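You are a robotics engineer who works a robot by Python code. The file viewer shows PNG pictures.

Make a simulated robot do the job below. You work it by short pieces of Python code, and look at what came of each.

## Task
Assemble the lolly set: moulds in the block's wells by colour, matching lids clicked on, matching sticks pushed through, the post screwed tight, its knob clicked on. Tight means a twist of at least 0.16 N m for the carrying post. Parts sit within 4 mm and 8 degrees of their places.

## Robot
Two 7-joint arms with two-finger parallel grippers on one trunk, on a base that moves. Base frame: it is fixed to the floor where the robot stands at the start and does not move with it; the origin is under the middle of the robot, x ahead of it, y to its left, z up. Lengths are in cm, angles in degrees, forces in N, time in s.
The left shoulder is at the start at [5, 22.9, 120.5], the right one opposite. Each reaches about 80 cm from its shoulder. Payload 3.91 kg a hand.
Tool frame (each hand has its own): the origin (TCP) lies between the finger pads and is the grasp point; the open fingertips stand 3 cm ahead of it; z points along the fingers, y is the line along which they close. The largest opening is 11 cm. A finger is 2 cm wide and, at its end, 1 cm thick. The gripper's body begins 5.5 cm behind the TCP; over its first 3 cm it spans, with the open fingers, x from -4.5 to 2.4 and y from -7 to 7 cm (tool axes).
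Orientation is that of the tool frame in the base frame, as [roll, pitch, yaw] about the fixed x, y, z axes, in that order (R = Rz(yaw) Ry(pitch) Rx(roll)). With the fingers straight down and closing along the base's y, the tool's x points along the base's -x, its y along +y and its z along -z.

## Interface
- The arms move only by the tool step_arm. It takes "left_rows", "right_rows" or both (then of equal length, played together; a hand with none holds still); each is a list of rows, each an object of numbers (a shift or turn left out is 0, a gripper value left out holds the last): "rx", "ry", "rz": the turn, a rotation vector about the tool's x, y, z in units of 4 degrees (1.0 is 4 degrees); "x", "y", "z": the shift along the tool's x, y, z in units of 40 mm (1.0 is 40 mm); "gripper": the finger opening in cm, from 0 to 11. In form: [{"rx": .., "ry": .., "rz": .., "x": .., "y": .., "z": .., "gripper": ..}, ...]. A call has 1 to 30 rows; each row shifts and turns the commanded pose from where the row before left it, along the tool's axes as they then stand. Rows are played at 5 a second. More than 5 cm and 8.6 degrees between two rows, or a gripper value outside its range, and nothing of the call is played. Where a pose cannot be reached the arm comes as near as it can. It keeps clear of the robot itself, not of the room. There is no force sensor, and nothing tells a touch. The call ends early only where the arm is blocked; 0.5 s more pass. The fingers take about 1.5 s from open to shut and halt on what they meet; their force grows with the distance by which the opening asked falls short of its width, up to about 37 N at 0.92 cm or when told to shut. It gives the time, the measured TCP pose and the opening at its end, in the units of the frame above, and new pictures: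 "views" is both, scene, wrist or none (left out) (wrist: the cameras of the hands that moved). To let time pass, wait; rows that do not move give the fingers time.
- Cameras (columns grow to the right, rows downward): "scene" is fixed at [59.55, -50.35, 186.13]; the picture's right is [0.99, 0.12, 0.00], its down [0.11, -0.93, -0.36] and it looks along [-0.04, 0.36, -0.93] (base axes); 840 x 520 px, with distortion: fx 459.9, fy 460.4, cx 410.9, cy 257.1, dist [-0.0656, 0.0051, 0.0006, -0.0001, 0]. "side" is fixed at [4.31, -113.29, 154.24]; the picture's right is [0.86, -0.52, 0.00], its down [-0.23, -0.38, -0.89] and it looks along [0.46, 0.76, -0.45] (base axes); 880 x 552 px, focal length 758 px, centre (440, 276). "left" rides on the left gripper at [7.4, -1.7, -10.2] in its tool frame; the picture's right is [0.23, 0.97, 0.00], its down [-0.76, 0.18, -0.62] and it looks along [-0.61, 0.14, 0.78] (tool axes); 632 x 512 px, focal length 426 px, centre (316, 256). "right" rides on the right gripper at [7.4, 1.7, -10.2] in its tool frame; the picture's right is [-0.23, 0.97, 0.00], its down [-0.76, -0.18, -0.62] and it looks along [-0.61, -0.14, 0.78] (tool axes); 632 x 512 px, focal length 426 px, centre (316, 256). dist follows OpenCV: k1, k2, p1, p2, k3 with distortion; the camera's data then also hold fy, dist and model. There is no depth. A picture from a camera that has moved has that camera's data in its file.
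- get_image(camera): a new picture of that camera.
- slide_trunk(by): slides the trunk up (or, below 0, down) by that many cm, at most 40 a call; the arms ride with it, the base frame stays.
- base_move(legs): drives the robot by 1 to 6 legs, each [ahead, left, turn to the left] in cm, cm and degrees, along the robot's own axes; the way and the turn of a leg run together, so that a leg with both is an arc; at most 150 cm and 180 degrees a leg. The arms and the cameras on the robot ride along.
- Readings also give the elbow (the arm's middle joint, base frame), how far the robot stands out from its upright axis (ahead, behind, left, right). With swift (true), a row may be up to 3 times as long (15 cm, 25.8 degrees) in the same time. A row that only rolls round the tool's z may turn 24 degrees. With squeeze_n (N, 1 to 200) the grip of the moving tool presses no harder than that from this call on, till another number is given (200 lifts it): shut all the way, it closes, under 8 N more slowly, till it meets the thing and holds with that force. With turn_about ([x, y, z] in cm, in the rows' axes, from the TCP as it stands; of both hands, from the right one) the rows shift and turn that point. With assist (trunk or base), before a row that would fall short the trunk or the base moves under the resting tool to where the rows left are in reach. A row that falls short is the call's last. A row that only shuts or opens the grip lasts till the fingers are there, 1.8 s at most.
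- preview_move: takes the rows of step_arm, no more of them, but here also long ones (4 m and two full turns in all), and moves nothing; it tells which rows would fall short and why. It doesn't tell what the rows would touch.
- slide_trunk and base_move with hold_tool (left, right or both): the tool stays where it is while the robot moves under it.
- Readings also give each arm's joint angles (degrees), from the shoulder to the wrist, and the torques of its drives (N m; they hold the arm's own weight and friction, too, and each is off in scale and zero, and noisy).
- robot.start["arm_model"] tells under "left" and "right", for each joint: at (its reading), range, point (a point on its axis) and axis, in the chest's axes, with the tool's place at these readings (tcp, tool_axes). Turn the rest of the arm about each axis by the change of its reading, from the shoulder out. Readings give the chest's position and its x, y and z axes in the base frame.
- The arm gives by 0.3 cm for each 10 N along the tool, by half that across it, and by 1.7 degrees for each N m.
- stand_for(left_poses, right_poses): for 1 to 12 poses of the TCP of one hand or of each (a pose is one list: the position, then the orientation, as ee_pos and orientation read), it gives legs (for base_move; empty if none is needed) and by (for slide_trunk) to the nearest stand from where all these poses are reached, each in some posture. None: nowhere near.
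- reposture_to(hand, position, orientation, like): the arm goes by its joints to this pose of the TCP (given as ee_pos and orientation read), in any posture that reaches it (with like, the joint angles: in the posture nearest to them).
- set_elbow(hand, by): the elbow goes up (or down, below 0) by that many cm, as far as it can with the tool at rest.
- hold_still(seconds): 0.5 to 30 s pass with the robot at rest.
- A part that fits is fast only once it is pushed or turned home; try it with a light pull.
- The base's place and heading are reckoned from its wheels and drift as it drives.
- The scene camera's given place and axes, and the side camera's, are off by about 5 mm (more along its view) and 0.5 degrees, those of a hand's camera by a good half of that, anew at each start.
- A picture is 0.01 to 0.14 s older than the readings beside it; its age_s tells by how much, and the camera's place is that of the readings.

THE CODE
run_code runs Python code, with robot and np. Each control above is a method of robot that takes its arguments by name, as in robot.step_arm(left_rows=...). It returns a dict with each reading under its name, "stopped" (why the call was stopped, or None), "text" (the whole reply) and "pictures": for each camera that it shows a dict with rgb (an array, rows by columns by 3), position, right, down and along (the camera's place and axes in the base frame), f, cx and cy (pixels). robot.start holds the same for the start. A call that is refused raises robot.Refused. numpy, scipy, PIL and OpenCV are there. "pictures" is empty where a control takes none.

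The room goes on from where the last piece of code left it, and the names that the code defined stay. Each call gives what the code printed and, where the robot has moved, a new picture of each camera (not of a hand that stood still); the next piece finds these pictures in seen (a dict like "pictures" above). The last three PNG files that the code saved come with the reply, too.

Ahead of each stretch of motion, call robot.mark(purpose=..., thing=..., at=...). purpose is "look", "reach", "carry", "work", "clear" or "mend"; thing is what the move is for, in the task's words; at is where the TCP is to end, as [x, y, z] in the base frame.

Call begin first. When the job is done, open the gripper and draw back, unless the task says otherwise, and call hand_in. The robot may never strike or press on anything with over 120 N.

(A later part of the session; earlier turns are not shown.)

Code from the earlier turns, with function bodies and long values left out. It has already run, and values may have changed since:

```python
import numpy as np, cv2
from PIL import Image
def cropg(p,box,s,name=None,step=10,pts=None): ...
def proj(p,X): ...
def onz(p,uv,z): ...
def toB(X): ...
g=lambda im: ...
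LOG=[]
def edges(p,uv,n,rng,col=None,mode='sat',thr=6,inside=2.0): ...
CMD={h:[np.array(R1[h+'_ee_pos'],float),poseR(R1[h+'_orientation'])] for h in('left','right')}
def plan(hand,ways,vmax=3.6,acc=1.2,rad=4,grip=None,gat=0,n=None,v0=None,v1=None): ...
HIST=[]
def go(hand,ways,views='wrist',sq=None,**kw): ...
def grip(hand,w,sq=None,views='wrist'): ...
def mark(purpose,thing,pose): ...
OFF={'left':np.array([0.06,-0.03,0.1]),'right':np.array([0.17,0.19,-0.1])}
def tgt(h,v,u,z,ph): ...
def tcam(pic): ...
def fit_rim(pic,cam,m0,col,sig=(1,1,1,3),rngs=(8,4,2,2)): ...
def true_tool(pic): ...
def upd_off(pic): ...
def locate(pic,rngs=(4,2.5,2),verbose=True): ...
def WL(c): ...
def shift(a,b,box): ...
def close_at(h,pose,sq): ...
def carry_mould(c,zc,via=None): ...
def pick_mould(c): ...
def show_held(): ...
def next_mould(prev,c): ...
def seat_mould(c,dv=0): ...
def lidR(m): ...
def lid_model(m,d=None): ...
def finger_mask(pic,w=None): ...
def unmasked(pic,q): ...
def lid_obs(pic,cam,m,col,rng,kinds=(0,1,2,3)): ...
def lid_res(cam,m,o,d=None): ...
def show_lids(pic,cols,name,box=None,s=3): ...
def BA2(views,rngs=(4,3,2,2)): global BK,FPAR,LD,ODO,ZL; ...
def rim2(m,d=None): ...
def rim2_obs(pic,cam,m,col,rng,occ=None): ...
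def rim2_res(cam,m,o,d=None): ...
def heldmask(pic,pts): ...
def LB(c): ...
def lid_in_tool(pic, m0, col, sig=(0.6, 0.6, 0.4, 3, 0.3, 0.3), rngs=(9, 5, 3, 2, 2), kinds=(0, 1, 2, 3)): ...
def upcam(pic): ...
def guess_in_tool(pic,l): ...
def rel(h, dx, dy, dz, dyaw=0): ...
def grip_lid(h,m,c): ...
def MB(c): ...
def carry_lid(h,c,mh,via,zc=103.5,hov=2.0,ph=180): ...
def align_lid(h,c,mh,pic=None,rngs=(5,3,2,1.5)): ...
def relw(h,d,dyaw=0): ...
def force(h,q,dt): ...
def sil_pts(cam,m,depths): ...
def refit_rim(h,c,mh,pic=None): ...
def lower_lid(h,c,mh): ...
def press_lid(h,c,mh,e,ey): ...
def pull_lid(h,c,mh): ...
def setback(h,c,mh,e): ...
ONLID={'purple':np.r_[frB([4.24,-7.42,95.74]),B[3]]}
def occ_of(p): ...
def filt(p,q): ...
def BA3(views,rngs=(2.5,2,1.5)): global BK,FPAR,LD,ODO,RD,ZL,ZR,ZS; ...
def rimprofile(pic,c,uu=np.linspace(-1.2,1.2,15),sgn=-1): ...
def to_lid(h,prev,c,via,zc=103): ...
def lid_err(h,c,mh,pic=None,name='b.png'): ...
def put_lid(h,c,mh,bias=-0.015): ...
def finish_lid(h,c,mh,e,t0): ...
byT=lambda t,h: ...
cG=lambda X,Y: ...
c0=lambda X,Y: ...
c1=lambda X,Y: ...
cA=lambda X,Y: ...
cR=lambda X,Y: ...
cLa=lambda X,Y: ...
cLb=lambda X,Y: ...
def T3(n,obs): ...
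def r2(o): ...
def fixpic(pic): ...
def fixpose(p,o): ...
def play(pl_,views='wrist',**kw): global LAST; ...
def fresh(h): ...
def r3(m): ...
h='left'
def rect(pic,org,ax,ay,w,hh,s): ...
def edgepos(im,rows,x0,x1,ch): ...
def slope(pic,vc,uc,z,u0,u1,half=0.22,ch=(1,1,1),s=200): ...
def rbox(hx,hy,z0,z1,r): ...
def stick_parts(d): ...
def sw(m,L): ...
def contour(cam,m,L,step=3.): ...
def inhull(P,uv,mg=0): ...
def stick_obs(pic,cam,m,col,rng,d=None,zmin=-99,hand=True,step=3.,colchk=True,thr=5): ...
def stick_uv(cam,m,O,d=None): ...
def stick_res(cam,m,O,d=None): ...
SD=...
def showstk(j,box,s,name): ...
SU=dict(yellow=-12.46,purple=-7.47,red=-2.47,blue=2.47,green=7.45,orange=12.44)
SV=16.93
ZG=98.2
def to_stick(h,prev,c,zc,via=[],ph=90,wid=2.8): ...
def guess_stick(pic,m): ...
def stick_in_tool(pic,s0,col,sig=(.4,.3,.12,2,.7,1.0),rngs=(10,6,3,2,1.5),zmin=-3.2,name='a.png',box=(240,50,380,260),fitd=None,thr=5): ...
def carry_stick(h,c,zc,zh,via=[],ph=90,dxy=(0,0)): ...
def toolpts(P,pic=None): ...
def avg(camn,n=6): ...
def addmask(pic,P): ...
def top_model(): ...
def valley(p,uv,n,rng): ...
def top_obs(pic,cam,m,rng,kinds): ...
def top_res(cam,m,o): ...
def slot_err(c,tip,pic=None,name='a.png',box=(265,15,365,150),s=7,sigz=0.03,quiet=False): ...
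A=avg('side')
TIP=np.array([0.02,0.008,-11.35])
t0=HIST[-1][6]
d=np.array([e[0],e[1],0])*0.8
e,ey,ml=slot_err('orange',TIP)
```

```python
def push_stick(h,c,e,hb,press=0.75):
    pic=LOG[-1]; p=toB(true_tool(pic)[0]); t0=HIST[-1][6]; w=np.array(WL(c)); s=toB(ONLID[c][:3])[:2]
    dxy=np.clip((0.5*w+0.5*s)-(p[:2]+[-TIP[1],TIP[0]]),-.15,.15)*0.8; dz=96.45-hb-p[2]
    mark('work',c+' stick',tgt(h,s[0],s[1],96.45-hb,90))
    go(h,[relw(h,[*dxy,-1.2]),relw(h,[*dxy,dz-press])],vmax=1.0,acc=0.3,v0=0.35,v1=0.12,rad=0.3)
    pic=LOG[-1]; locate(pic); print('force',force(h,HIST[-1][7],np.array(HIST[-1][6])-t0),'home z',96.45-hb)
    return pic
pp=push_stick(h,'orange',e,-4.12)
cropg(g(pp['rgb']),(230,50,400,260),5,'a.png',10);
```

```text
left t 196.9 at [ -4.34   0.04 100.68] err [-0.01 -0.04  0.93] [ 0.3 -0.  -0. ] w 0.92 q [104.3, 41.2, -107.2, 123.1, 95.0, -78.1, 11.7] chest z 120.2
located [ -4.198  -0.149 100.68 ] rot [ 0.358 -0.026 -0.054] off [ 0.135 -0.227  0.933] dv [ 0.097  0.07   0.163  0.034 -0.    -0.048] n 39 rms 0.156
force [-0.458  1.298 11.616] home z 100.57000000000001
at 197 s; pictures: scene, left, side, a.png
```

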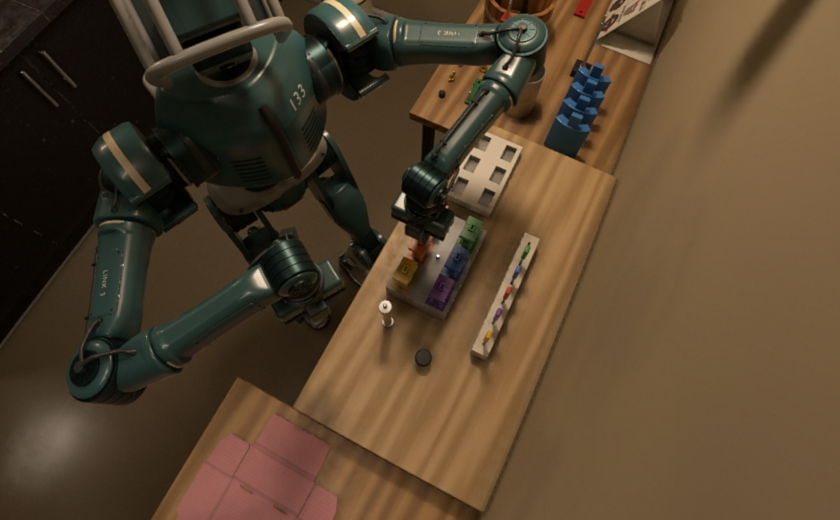

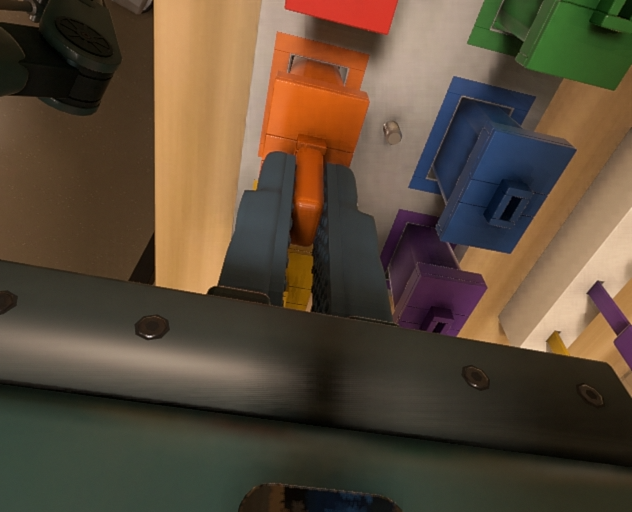

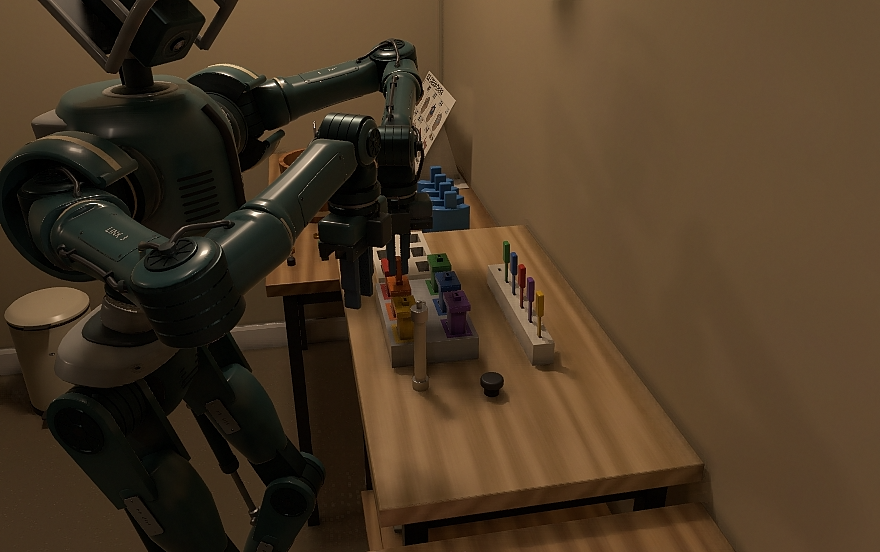

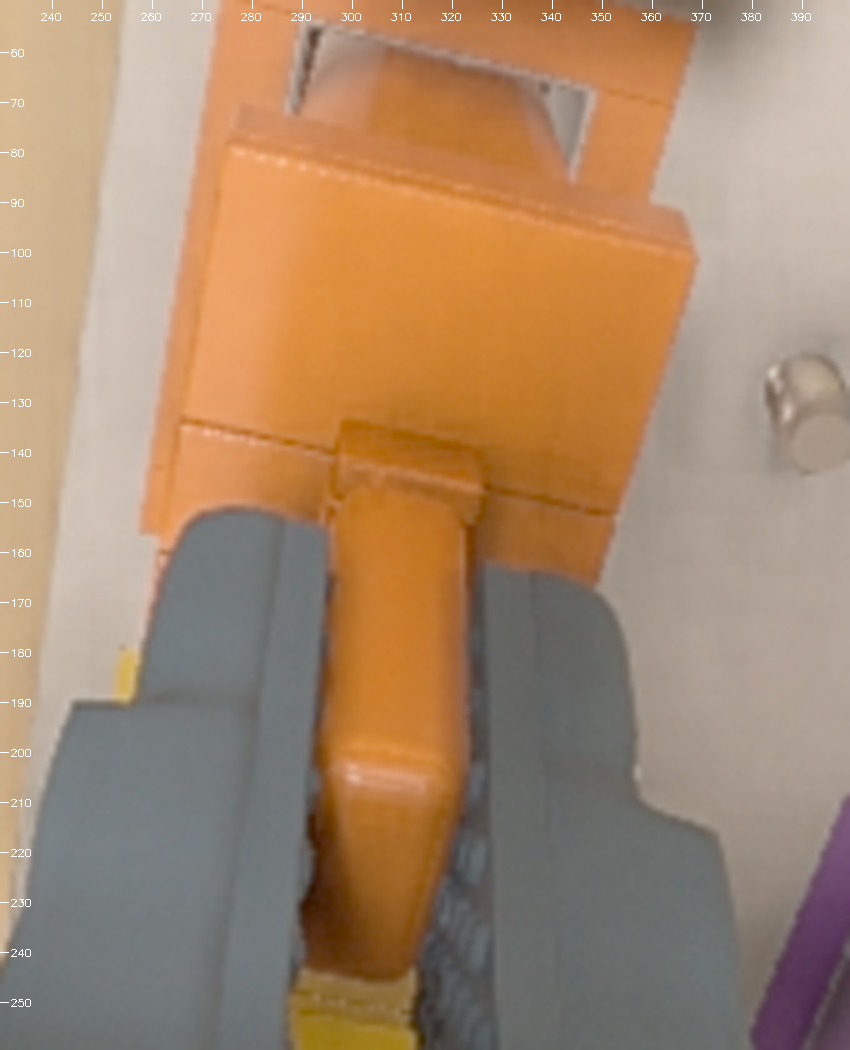

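```python
def pull_stick(h,up=1.1):
    pp=LOG[-1]; z=(true_tool(pp)[0]-pp['cmd'][0])[2]-OFF[h][2]
    go(h,[relw(h,[0,0,z+up])],vmax=0.55,acc=0.35); locate(LOG[-1])
    Image.fromarray(np.hstack([cropg(g(p['rgb']),(250,35,385,190),5,None,10) for p in (pp,LOG[-1])])).save('a.png')
pull_stick(h)
```

```text
left t 198.2 at [ -4.36  -0.03 101.65] err [-0.03 -0.11  0.04] [ 0.2  0.1 -0. ] w 0.92 q [105.4, 41.7, -106.0, 123.5, 96.6, -79.3, 11.5] chest z 120.16
located [ -4.211  -0.067 101.771] rot [ 0.164  0.031 -0.002] off [ 0.122 -0.145  0.161] dv [ 0.091  0.092  0.068  0.028  0.024 -0.111] n 42 rms 0.21
at 198 s; pictures: scene, left, side, a.png
```

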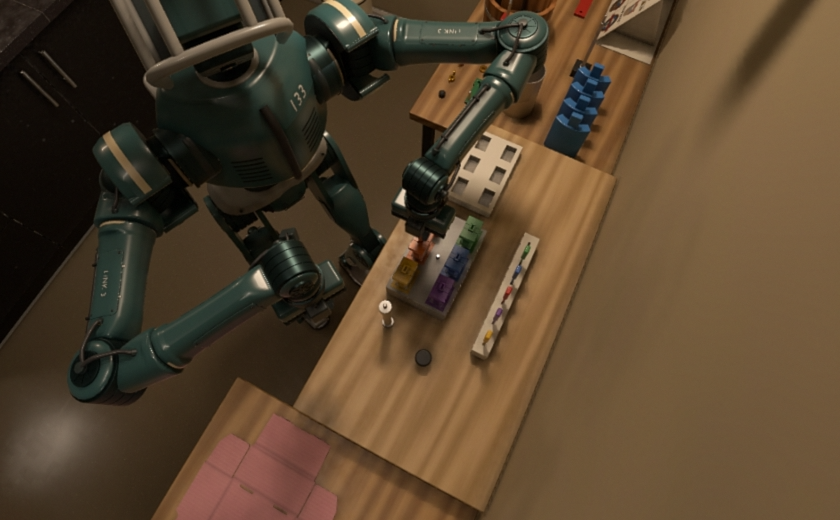

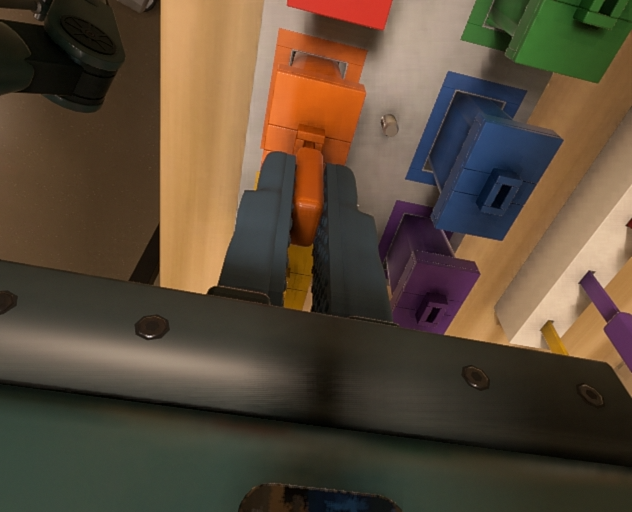

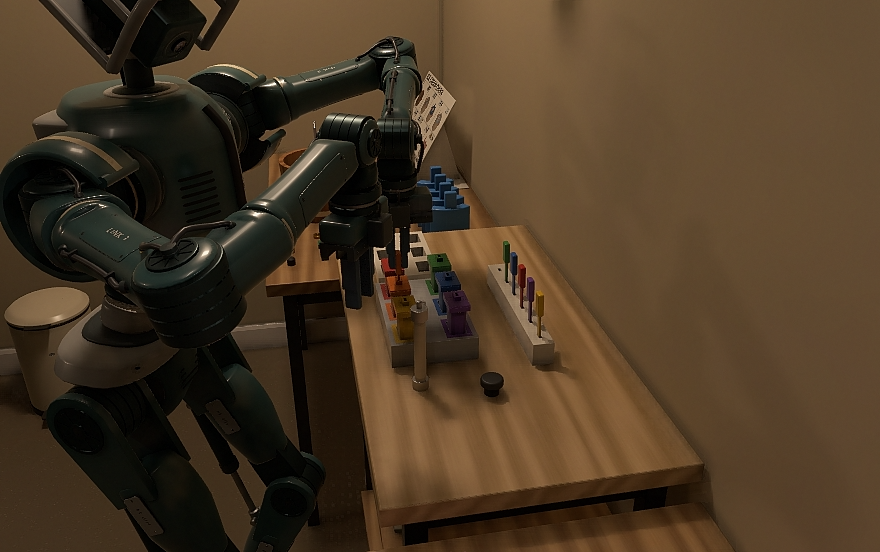

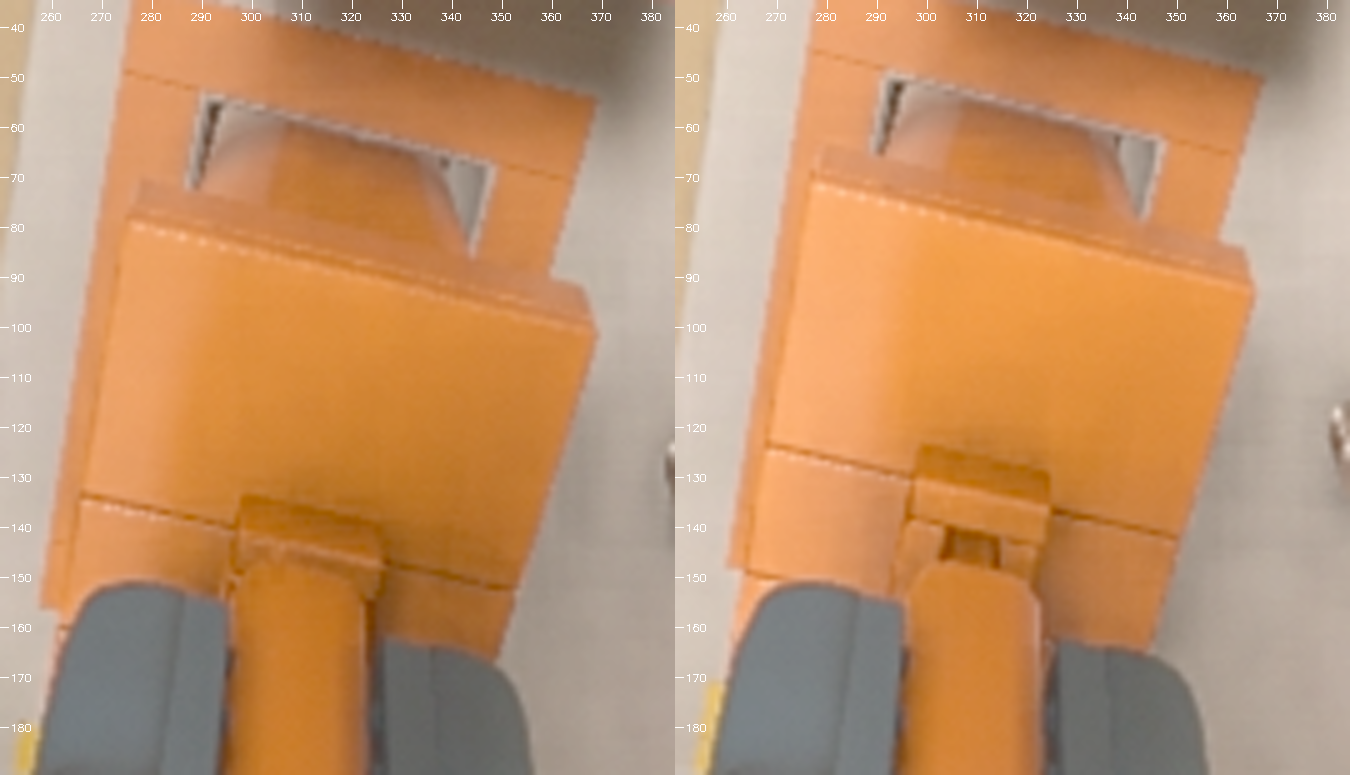

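```python
t0=HIST[-1][6]; pq=LOG[-1]
mark('work','orange stick',tgt(h,-4.21,0,100.57,90))
go(h,[relw(h,[0,0.06,-1.09-1.55])],vmax=0.45,acc=0.3,v1=0.15)
pp2=LOG[-1]; locate(pp2); print('force',force(h,HIST[-1][7],np.array(HIST[-1][6])-t0))
Image.fromarray(np.hstack([cropg(g(p['rgb']),(250,35,385,260),4,None,10) for p in (pp,pp2)])).save('a.png')
A=avg('side',3); cropg(g(A.astype(np.uint8)),(380,245,415,300),18,'b.png',5);
```

```text
left t 199.8 at [ -4.37  -0.01 100.47] err [-0.03 -0.15  1.5 ] [ 0.1 -0.3 -0.1] w 0.92 q [103.7, 41.6, -106.7, 123.4, 94.2, -78.3, 11.9] chest z 120.27
located [ -4.241  -0.089 100.653] rot [-0.007 -0.474 -0.041] off [ 0.092 -0.227  1.683] dv [ 0.066  0.009  0.035 -0.01   0.022 -0.085] n 39 rms 0.20400000000000001
force [-3.013  4.977 38.567]
at 200 s; pictures: scene, left, side, a.png, b.png
```

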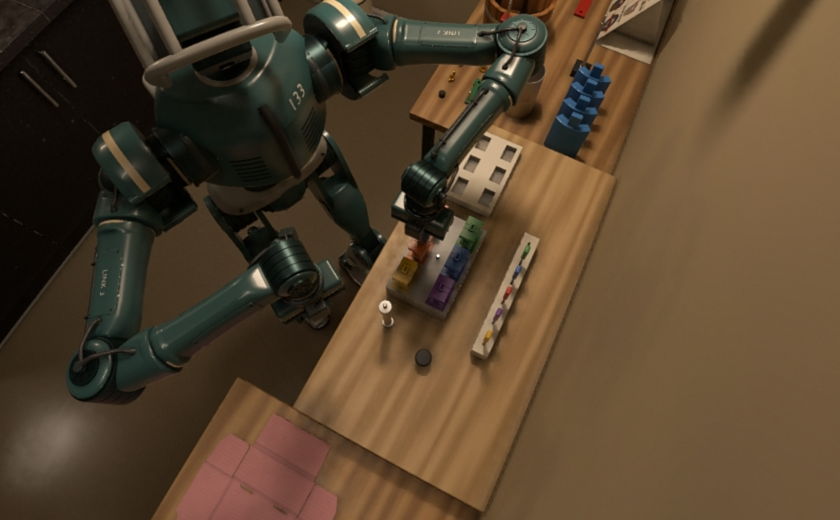

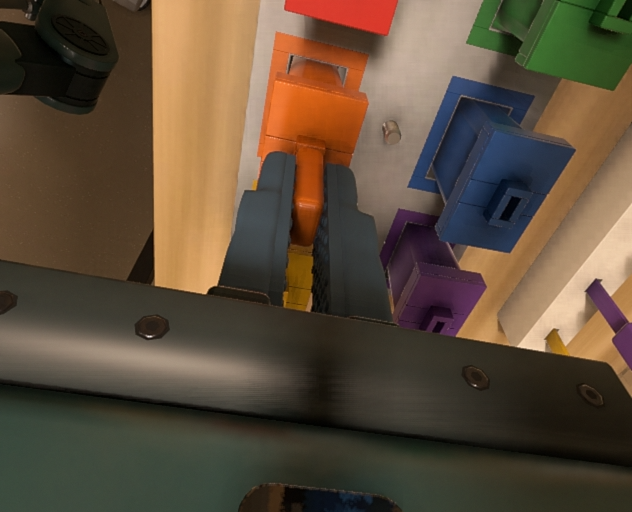

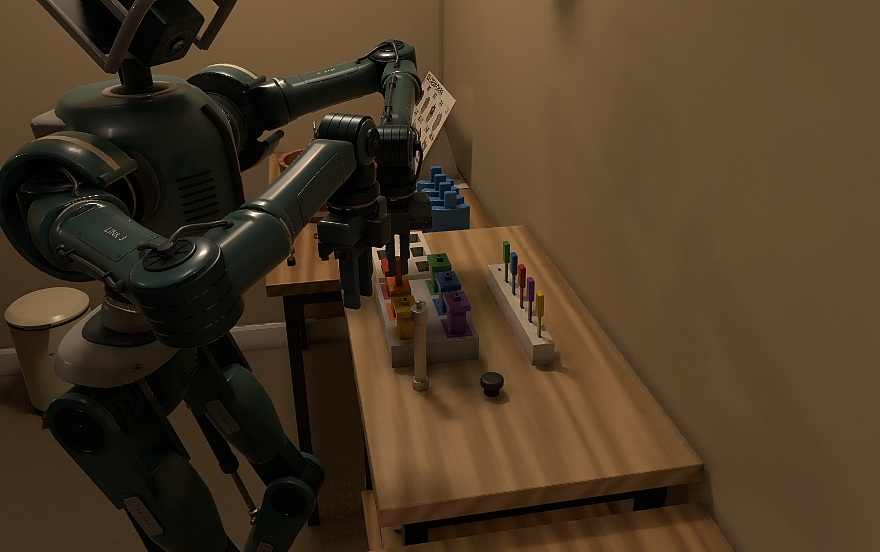

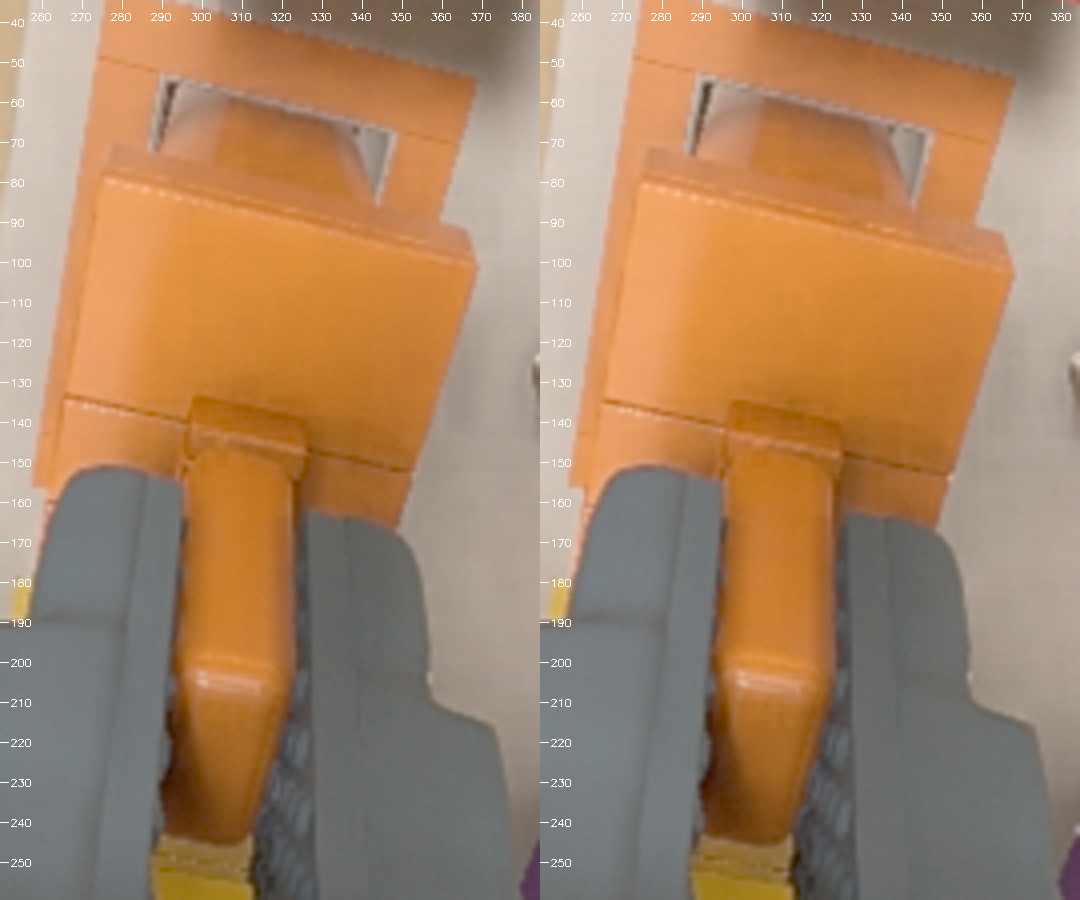

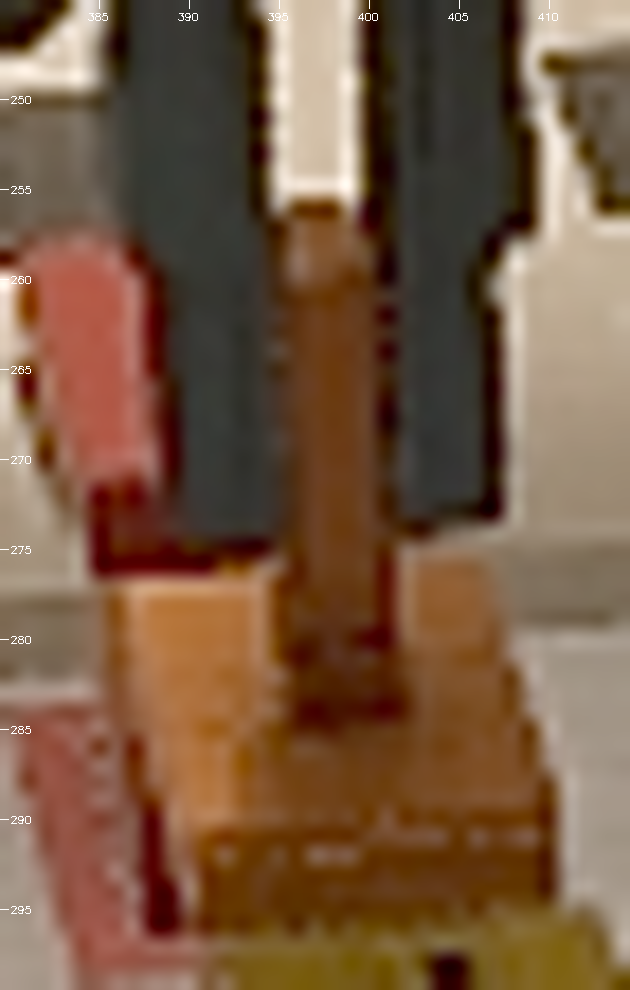

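```python
tq=HIST[-3][6] if False else None
pull_stick(h,0.9); print('force vs free pull',force(h,HIST[-1][7],np.array(HIST[-1][6])-t0))
```

```text
left t 201.4 at [ -4.3   -0.07 101.35] err [ 0.03 -0.21 -0.03] [ 0.1 -0.  -0.1] w 0.92 q [104.6, 42.0, -105.5, 123.6, 95.9, -79.4, 11.6] chest z 120.27
located [ -4.158  -0.031 101.574] rot [ 0.011 -0.13  -0.031] off [ 0.175 -0.169  0.19 ] dv [ 0.077  0.043  0.097  0.016 -0.001 -0.041] n 40 rms 0.21
force vs free pull [-0.156  1.8    0.15 ]
at 201 s; pictures: scene, left, side, a.png
```

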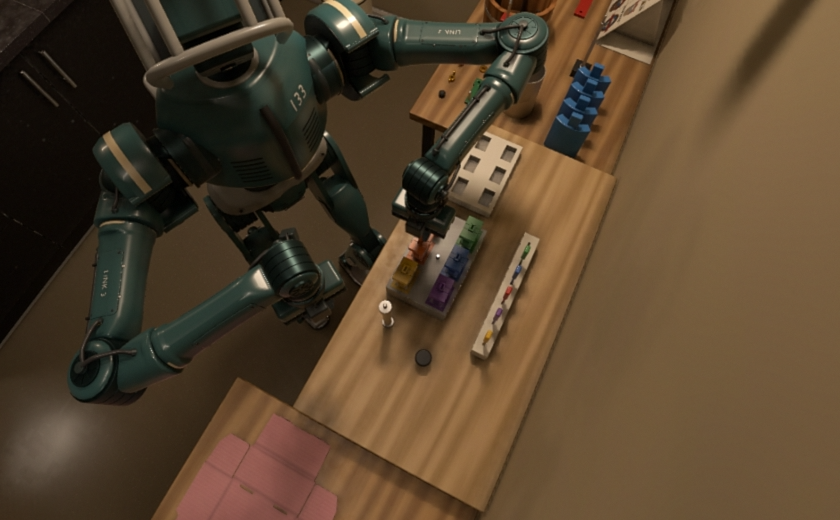

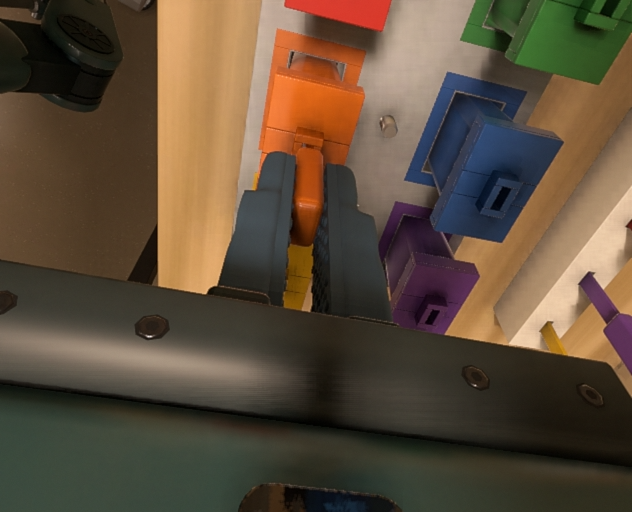

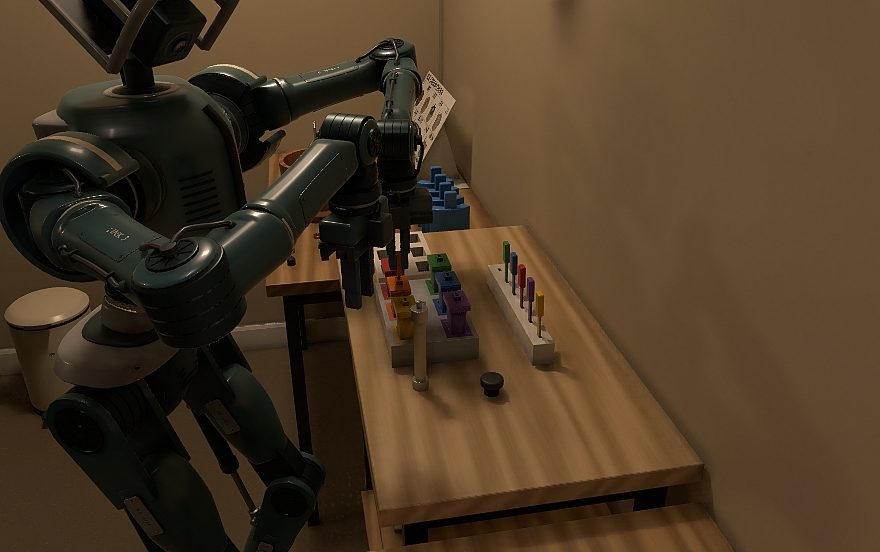

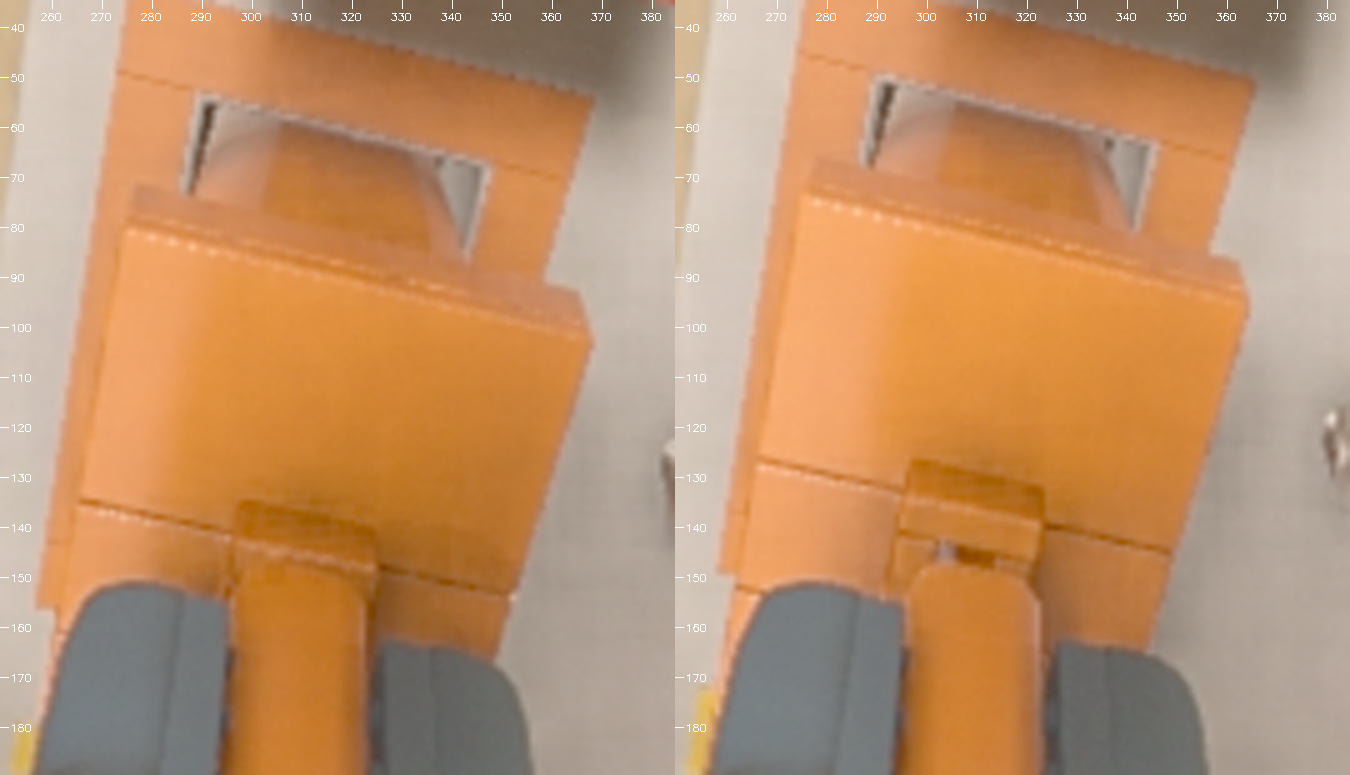

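```python
mark('work','orange stick',tgt(h,-4.21,0,100.65,90))
go(h,[relw(h,[-0.02,0.03,-0.92-0.3])],vmax=0.45,acc=0.3,v1=0.15); locate(LOG[-1])
OFF['left']=np.array([0.12,-0.14,0.18])
def to_stick(h,prev,c,zc=105.3,via=[],ph=90,dv=-0.0):
    w0=CMD[h][0].copy(); w0[2]=zc; w=tgt(h,SV+dv,SU[c],ZG+0.1,ph)
    ways=[(w0,CMD[h][1])]+[tgt(h,*x) for x in via]+[tgt(h,SV+dv,SU[c],104.3,ph),w]
    a=plan(h,ways,vmax=3.3,acc=1.0,rad=2.4); t=robot.preview_move(**{h+'_rows':a[0]})['text']; assert t.startswith('every'),t
    return w0,w,a
w0,w,a=to_stick(h,'orange','red',106)
print(np.array([toB(p) for p,R in a[1]]).round(1).tolist())
```

```text
left t 202.5 at [ -4.29  -0.04 100.58] err [ 0.06 -0.21  0.42] [ 0.1 -0.1 -0.1] w 0.92 q [103.9, 41.7, -107.2, 123.7, 94.2, -77.9, 12.0] chest z 120.49
located [ -4.213  -0.039 100.689] rot [ 0.128 -0.237 -0.007] off [ 0.14  -0.207  0.525] dv [-0.059  0.031  0.078  0.008  0.077 -0.065] n 39 rms 0.192
[[-4.4, 0.2, 101.2], [-4.4, 0.2, 103.1], [-3.8, 0.1, 105.3], [-1.5, -0.2, 105.7], [1.6, -0.5, 105.5], [4.7, -0.9, 105.2], [7.7, -1.3, 104.9], [10.8, -1.6, 104.7], [13.9, -2.0, 104.4], [16.2, -2.3, 103.6], [16.8, -2.3, 101.9], [16.8, -2.3, 100.1], [16.8, -2.3, 98.9], [16.8, -2.3, 98.1]]
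at 203 s; pictures: scene, left, side
```

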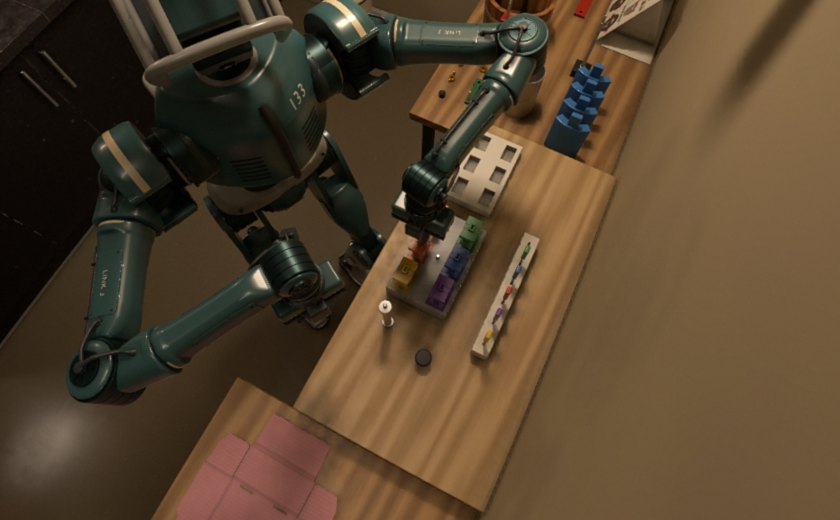

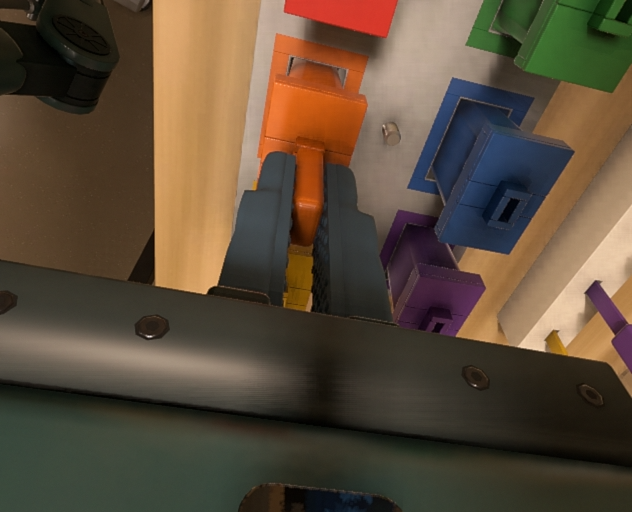

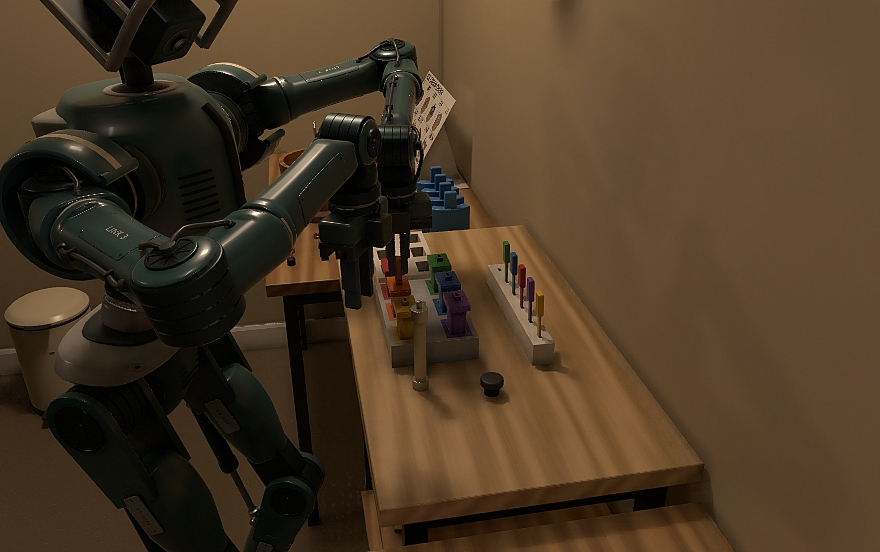

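```python
def meas_stick(c,name='a.png'):
    pic=LOG[-1]; pic['dv']=np.array([0.,0.05,0.08,0.01,0.05,-0.08])
    s=stick_in_tool(pic,np.array([0.05,0.15,-4.17,-90.2,0,-2.2]),c,sig=(.4,.3,.15,2,.3,1.0),name=name)
    b=sw(s,np.array([0,0,-4.14])); sy=b[1]+0.05*np.clip(s[5]/2.2,-1,1)
    print('shift',s[0]-0.02,sy); return s,np.array([s[0]-0.02,sy])
def fetch_stick(h,prev,c,**k):
    w0,w,a=to_stick(h,prev,c,**k)
    mark('clear',prev+' stick',(w0,)); grip(h,2.8,views='none')
    mark('reach',c+' stick',w); play({h:a}); return meas_stick(c)
s,dd=fetch_stick(h,'orange','red',zc=106)
```

```text
left t 203.2 at [ -4.34   0.04 100.31] err [ 0.01 -0.13  0.15] [ 0.1 -0.1 -0.1] w 2.81 q [103.6, 41.6, -107.4, 123.7, 93.8, -77.7, 12.1] chest z 120.46
left t 206.3 at [16.8  -2.41 98.25] err [-0.01 -0.08  0.13] [ 0.1 -0.  -0.4] w 2.81 q [95.5, 30.4, -105.7, 72.4, 98.4, -79.2, -27.6] chest z 120.46
stick in hand [  0.009   0.185  -4.216 -89.435  -0.103  -1.809] sd [0.023 0.004 0.044 0.292 0.268 0.08 ] n [89, 11] rms 0.76 
shift -0.011114246938809854 0.012796428548796139
at 206 s; pictures: scene, left, side, a.png
```

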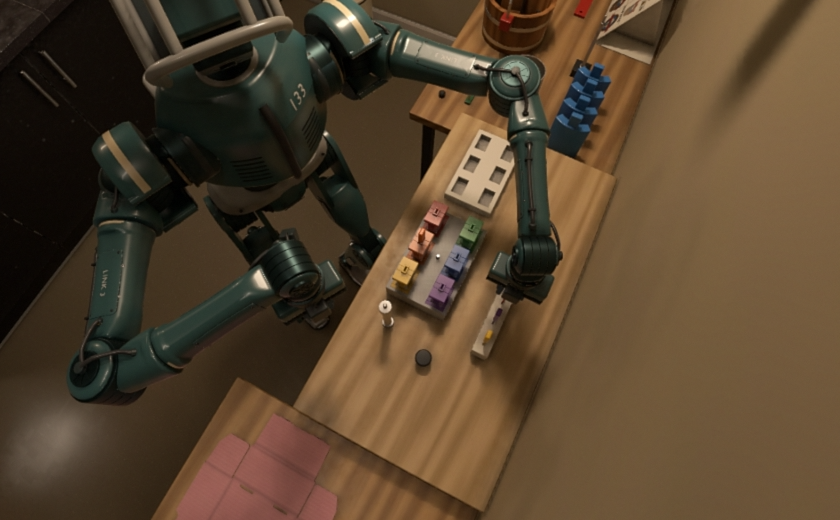

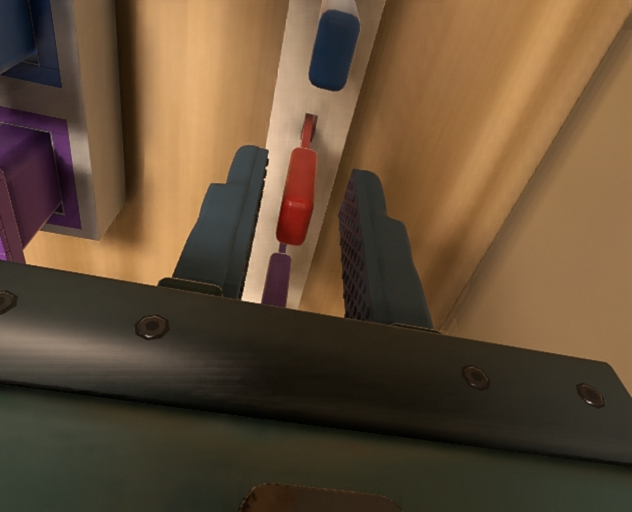

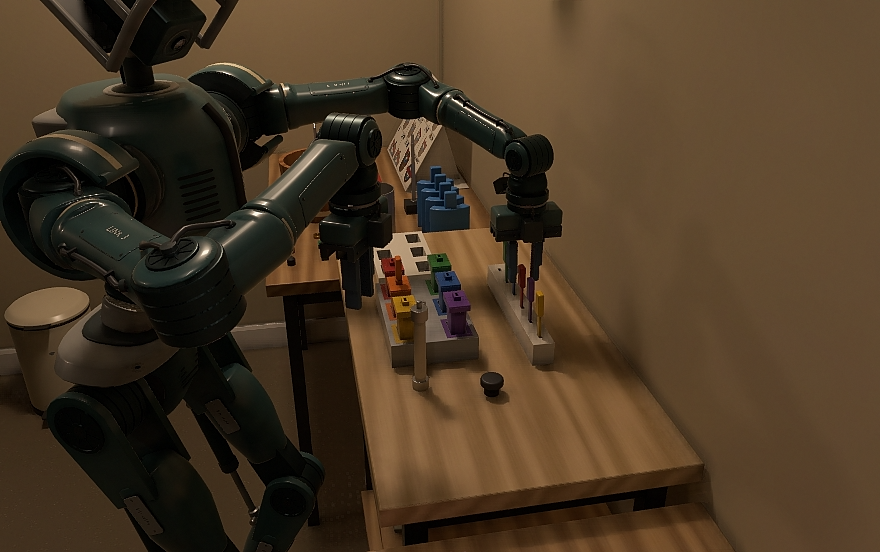

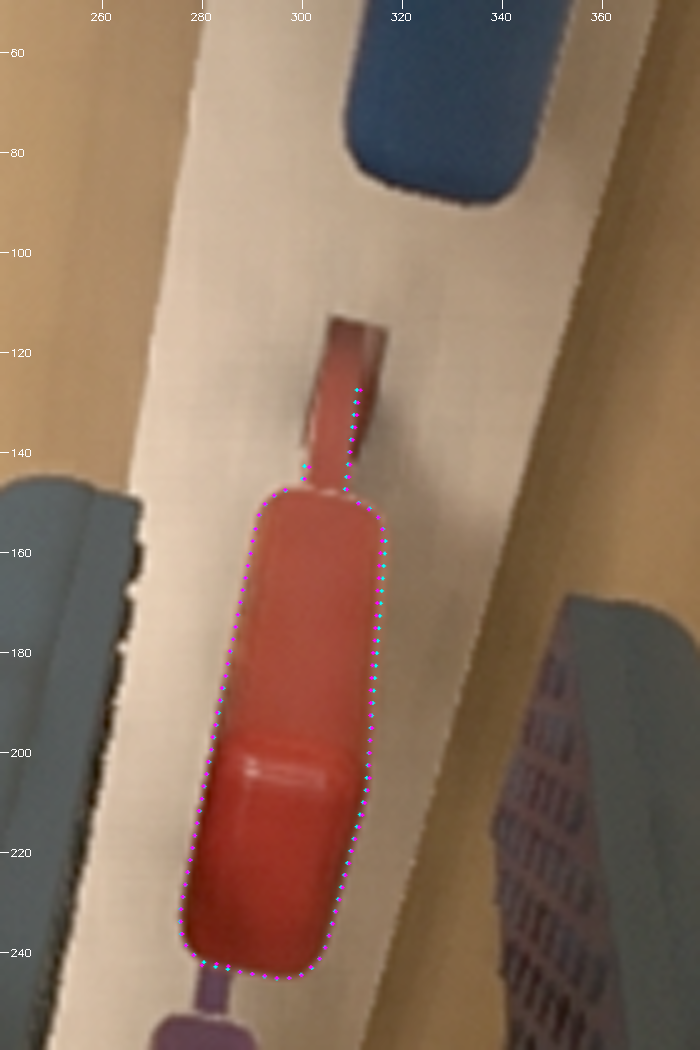

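```python
def tip_px(pic,tip):
    cam=upcam(pic); X=np.array([[tip[0]+0.5,tip[1]+y,tip[2]+0.1] for y in(-.08,-.04,0,.04)])
    uv=proj(cam,X); n=proj(cam,X+[0.05,0,0])-uv; n/=np.linalg.norm(n,axis=1)[:,None]
    q,ok=edges(pic,uv,n,2.5,None,'abs',thr=5); 
    if ok.sum()<2: return np.nan
    return np.median([onz(cam,a,tip[2]+0.1)[0] for a in q[ok]])-0.5
print('orange check',[round(tip_px(p,TIP),3) for p in LOG if p['t'] in(191.0,192.0,193.1)])
def take_stick(h,c,s,dd,zc=109.9,hov=0.45,via=[]):
    if np.abs(dd).max()>0.06: close_at(h,rel(h,dd[0],dd[1],0,0),35); x=0.02
    else: grip(h,0,35); x=s[0]
    assert 0.8<LOG[-1]['w']<1.05
    tip=np.array([x,0.008,s[2]-7.13]); carry_stick(h,c,zc,96.45-tip[2]+hov,via,dxy=(tip[1],-tip[0]))
    xt=tip_px(LOG[-1],tip); print('tip x',x,xt)
    if np.isfinite(xt) and abs(xt-x)<0.2: tip[0]=0.3*x+0.7*xt
    return tip
TIP=take_stick(h,'red',s,dd)
e,ey,ml=slot_err('red',TIP); ONLID['red']=ml[:4].copy()
```

```text
orange check [np.float64(0.01), np.float64(0.008), np.float64(-0.007)]
left t 207.0 at [16.8  -2.4  98.25] err [-0.01 -0.07  0.13] [ 0.1 -0.3  0.4] w 0.91 q [95.5, 30.4, -105.7, 72.4, 98.4, -79.3, -27.1] chest z 120.46
left t 210.5 at [ -4.54   7.48 108.08] err [-0.19 -0.08  0.01] [ 0.1 -0.2  0.4] w 0.91 q [114.8, 57.9, -102.1, 130.9, 105.7, -88.6, 3.8] chest z 120.21
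tip x 0.008885753061190146 -0.043994813065592275
red slot [-4.238  7.439 96.44 ] tilt [0.1 0. ] n [48, 83] rms [0.29, 0.76] | tool [ -4.274   7.366 108.213] off [ 0.08 -0.19  0.15] up [-0.03 -0.13] 
  TO GO [ 0.039  0.077 -0.427] yaw 0.06
at 210 s; pictures: scene, left, side, a.png
```

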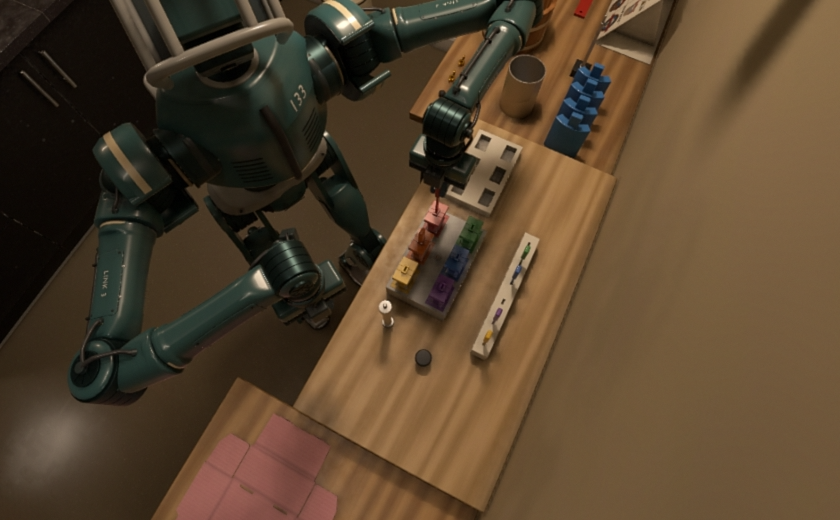

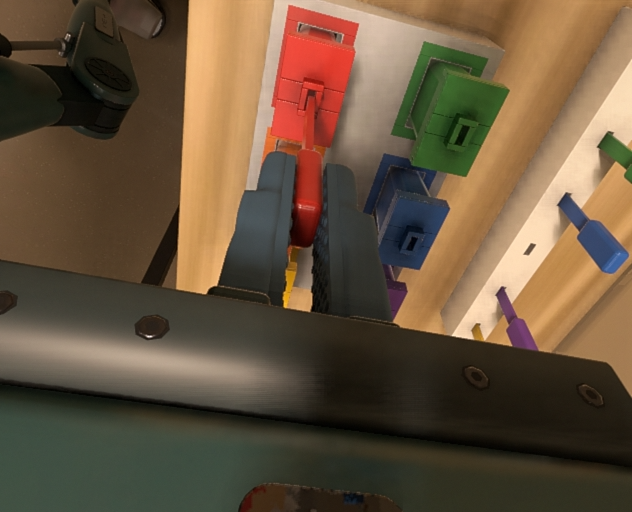

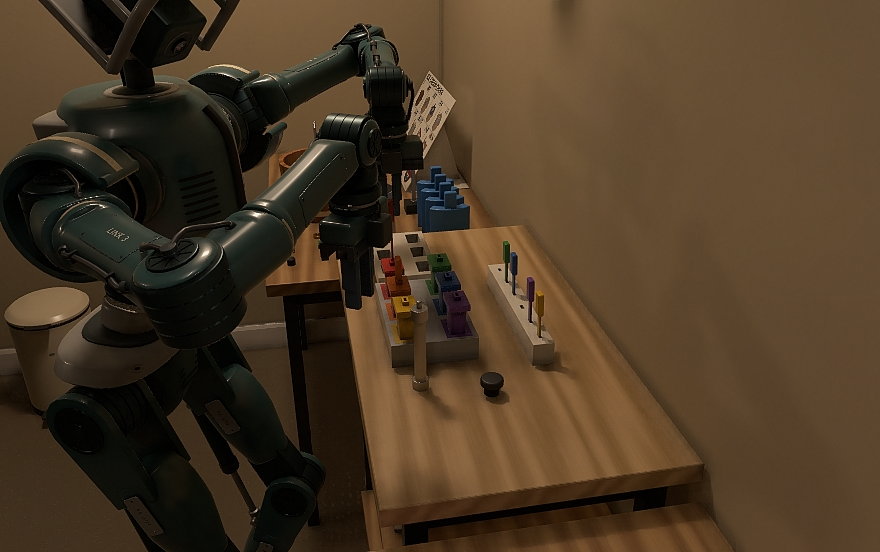

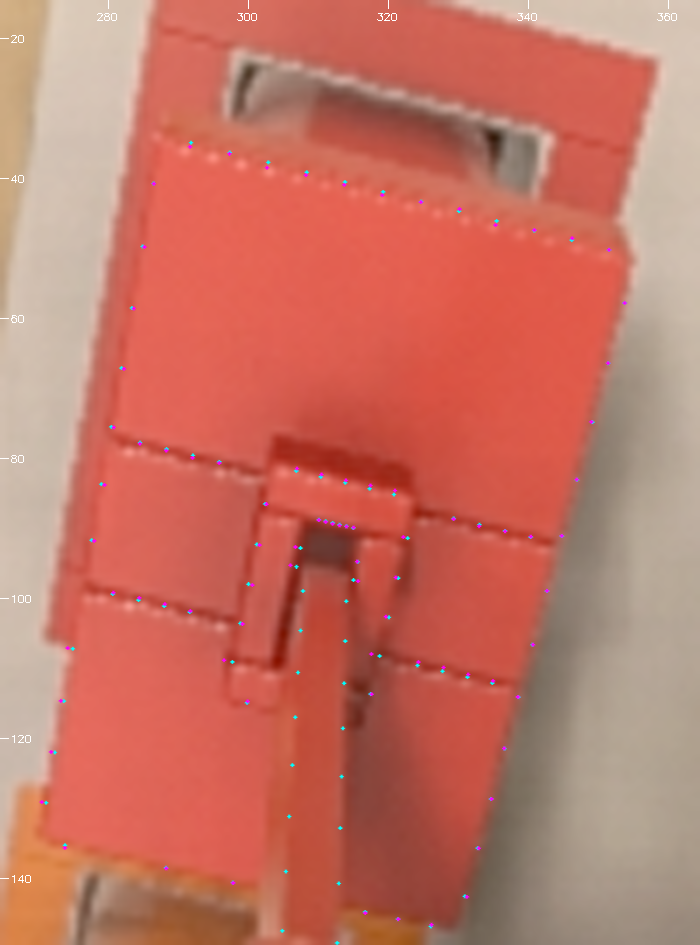

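```python
def enter_stick(h,c,e,ey,gain=0.75):
    t0=HIST[-1][6]; d=np.array([e[0],e[1],0])*gain; yy=0.7*ey if abs(ey)>0.3 else 0
    go(h,[relw(h,d+[0,0,max(e[2]+0.25,-0.2) if e[2]<-0.27 else -0.02],yy),relw(h,d+[0,0,e[2]-0.33],yy)],vmax=0.18,acc=0.3,v0=0.12,v1=0.14,rad=0.03)
    e,ey,ml=slot_err(c,TIP); f=force(h,HIST[-1][7],np.array(HIST[-1][6])-t0); print('force',f)
    return e,ey,(e[2]>0.13)
def push_stick(h,c,press=0.45):
    pic=LOG[-1]; p=toB(true_tool(pic)[0]); t0=HIST[-1][6]; w=np.array(WL(c)); s=toB(ONLID[c][:3])[:2]; hb=TIP[2]+7.13
    dxy=np.clip((0.5*w+0.5*s)-(p[:2]+[-TIP[1],TIP[0]]),-.15,.15)*0.8; dz=96.45-hb-p[2]
    mark('work',c+' stick',tgt(h,s[0],s[1],96.45-hb,90))
    go(h,[relw(h,[*dxy,-1.2]),relw(h,[*dxy,dz-press])],vmax=1.1,acc=0.35,v0=0.4,v1=0.14,rad=0.3)
    pic=LOG[-1]; locate(pic); print('force',force(h,HIST[-1][7],np.array(HIST[-1][6])-t0),'home z',96.45-hb)
    cropg(g(pic['rgb']),(230,50,400,260),4,'b.png',10)
    return abs(toB(true_tool(pic)[0])[2]-(96.45-hb))<0.2
e,ey,ok=enter_stick(h,'red',e,ey)
if ok: print('home',push_stick(h,'red'))
```

```text
left t 211.8 at [ -4.2    7.58 107.37] err [ 0.13 -0.04  0.06] [ 0.1 -0.3  0.4] w 0.91 q [113.9, 58.4, -102.6, 131.2, 104.3, -88.0, 3.6] chest z 120.21
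red slot [-4.168  7.436 96.441] tilt [-0.   0.1] n [42, 74] rms [0.3, 1.07] | tool [ -4.161   7.533 107.539] off [ 0.16 -0.08  0.23] up [-0.15 -0.09] 
  TO GO [-0.029 -0.087  0.248] yaw 0.15
force [-0.79   1.115  2.466]
left t 214.0 at [ -4.36   7.44 100.55] err [ 0.   -0.14  0.57] [ 0.2 -0.3  0.4] w 0.91 q [106.3, 57.5, -109.2, 132.5, 92.6, -80.6, 5.7] chest z 120.1
located [ -4.232   7.405 100.716] rot [ 0.173 -0.303  0.264] off [ 0.127 -0.175  0.731] dv [ 0.059  0.15   0.12   0.054  0.008 -0.054] n 41 rms 0.20400000000000001
force [ 1.197  0.407 10.289] home z 100.6656827496618
home True
at 214 s; pictures: scene, left, side, a.png, b.png
```

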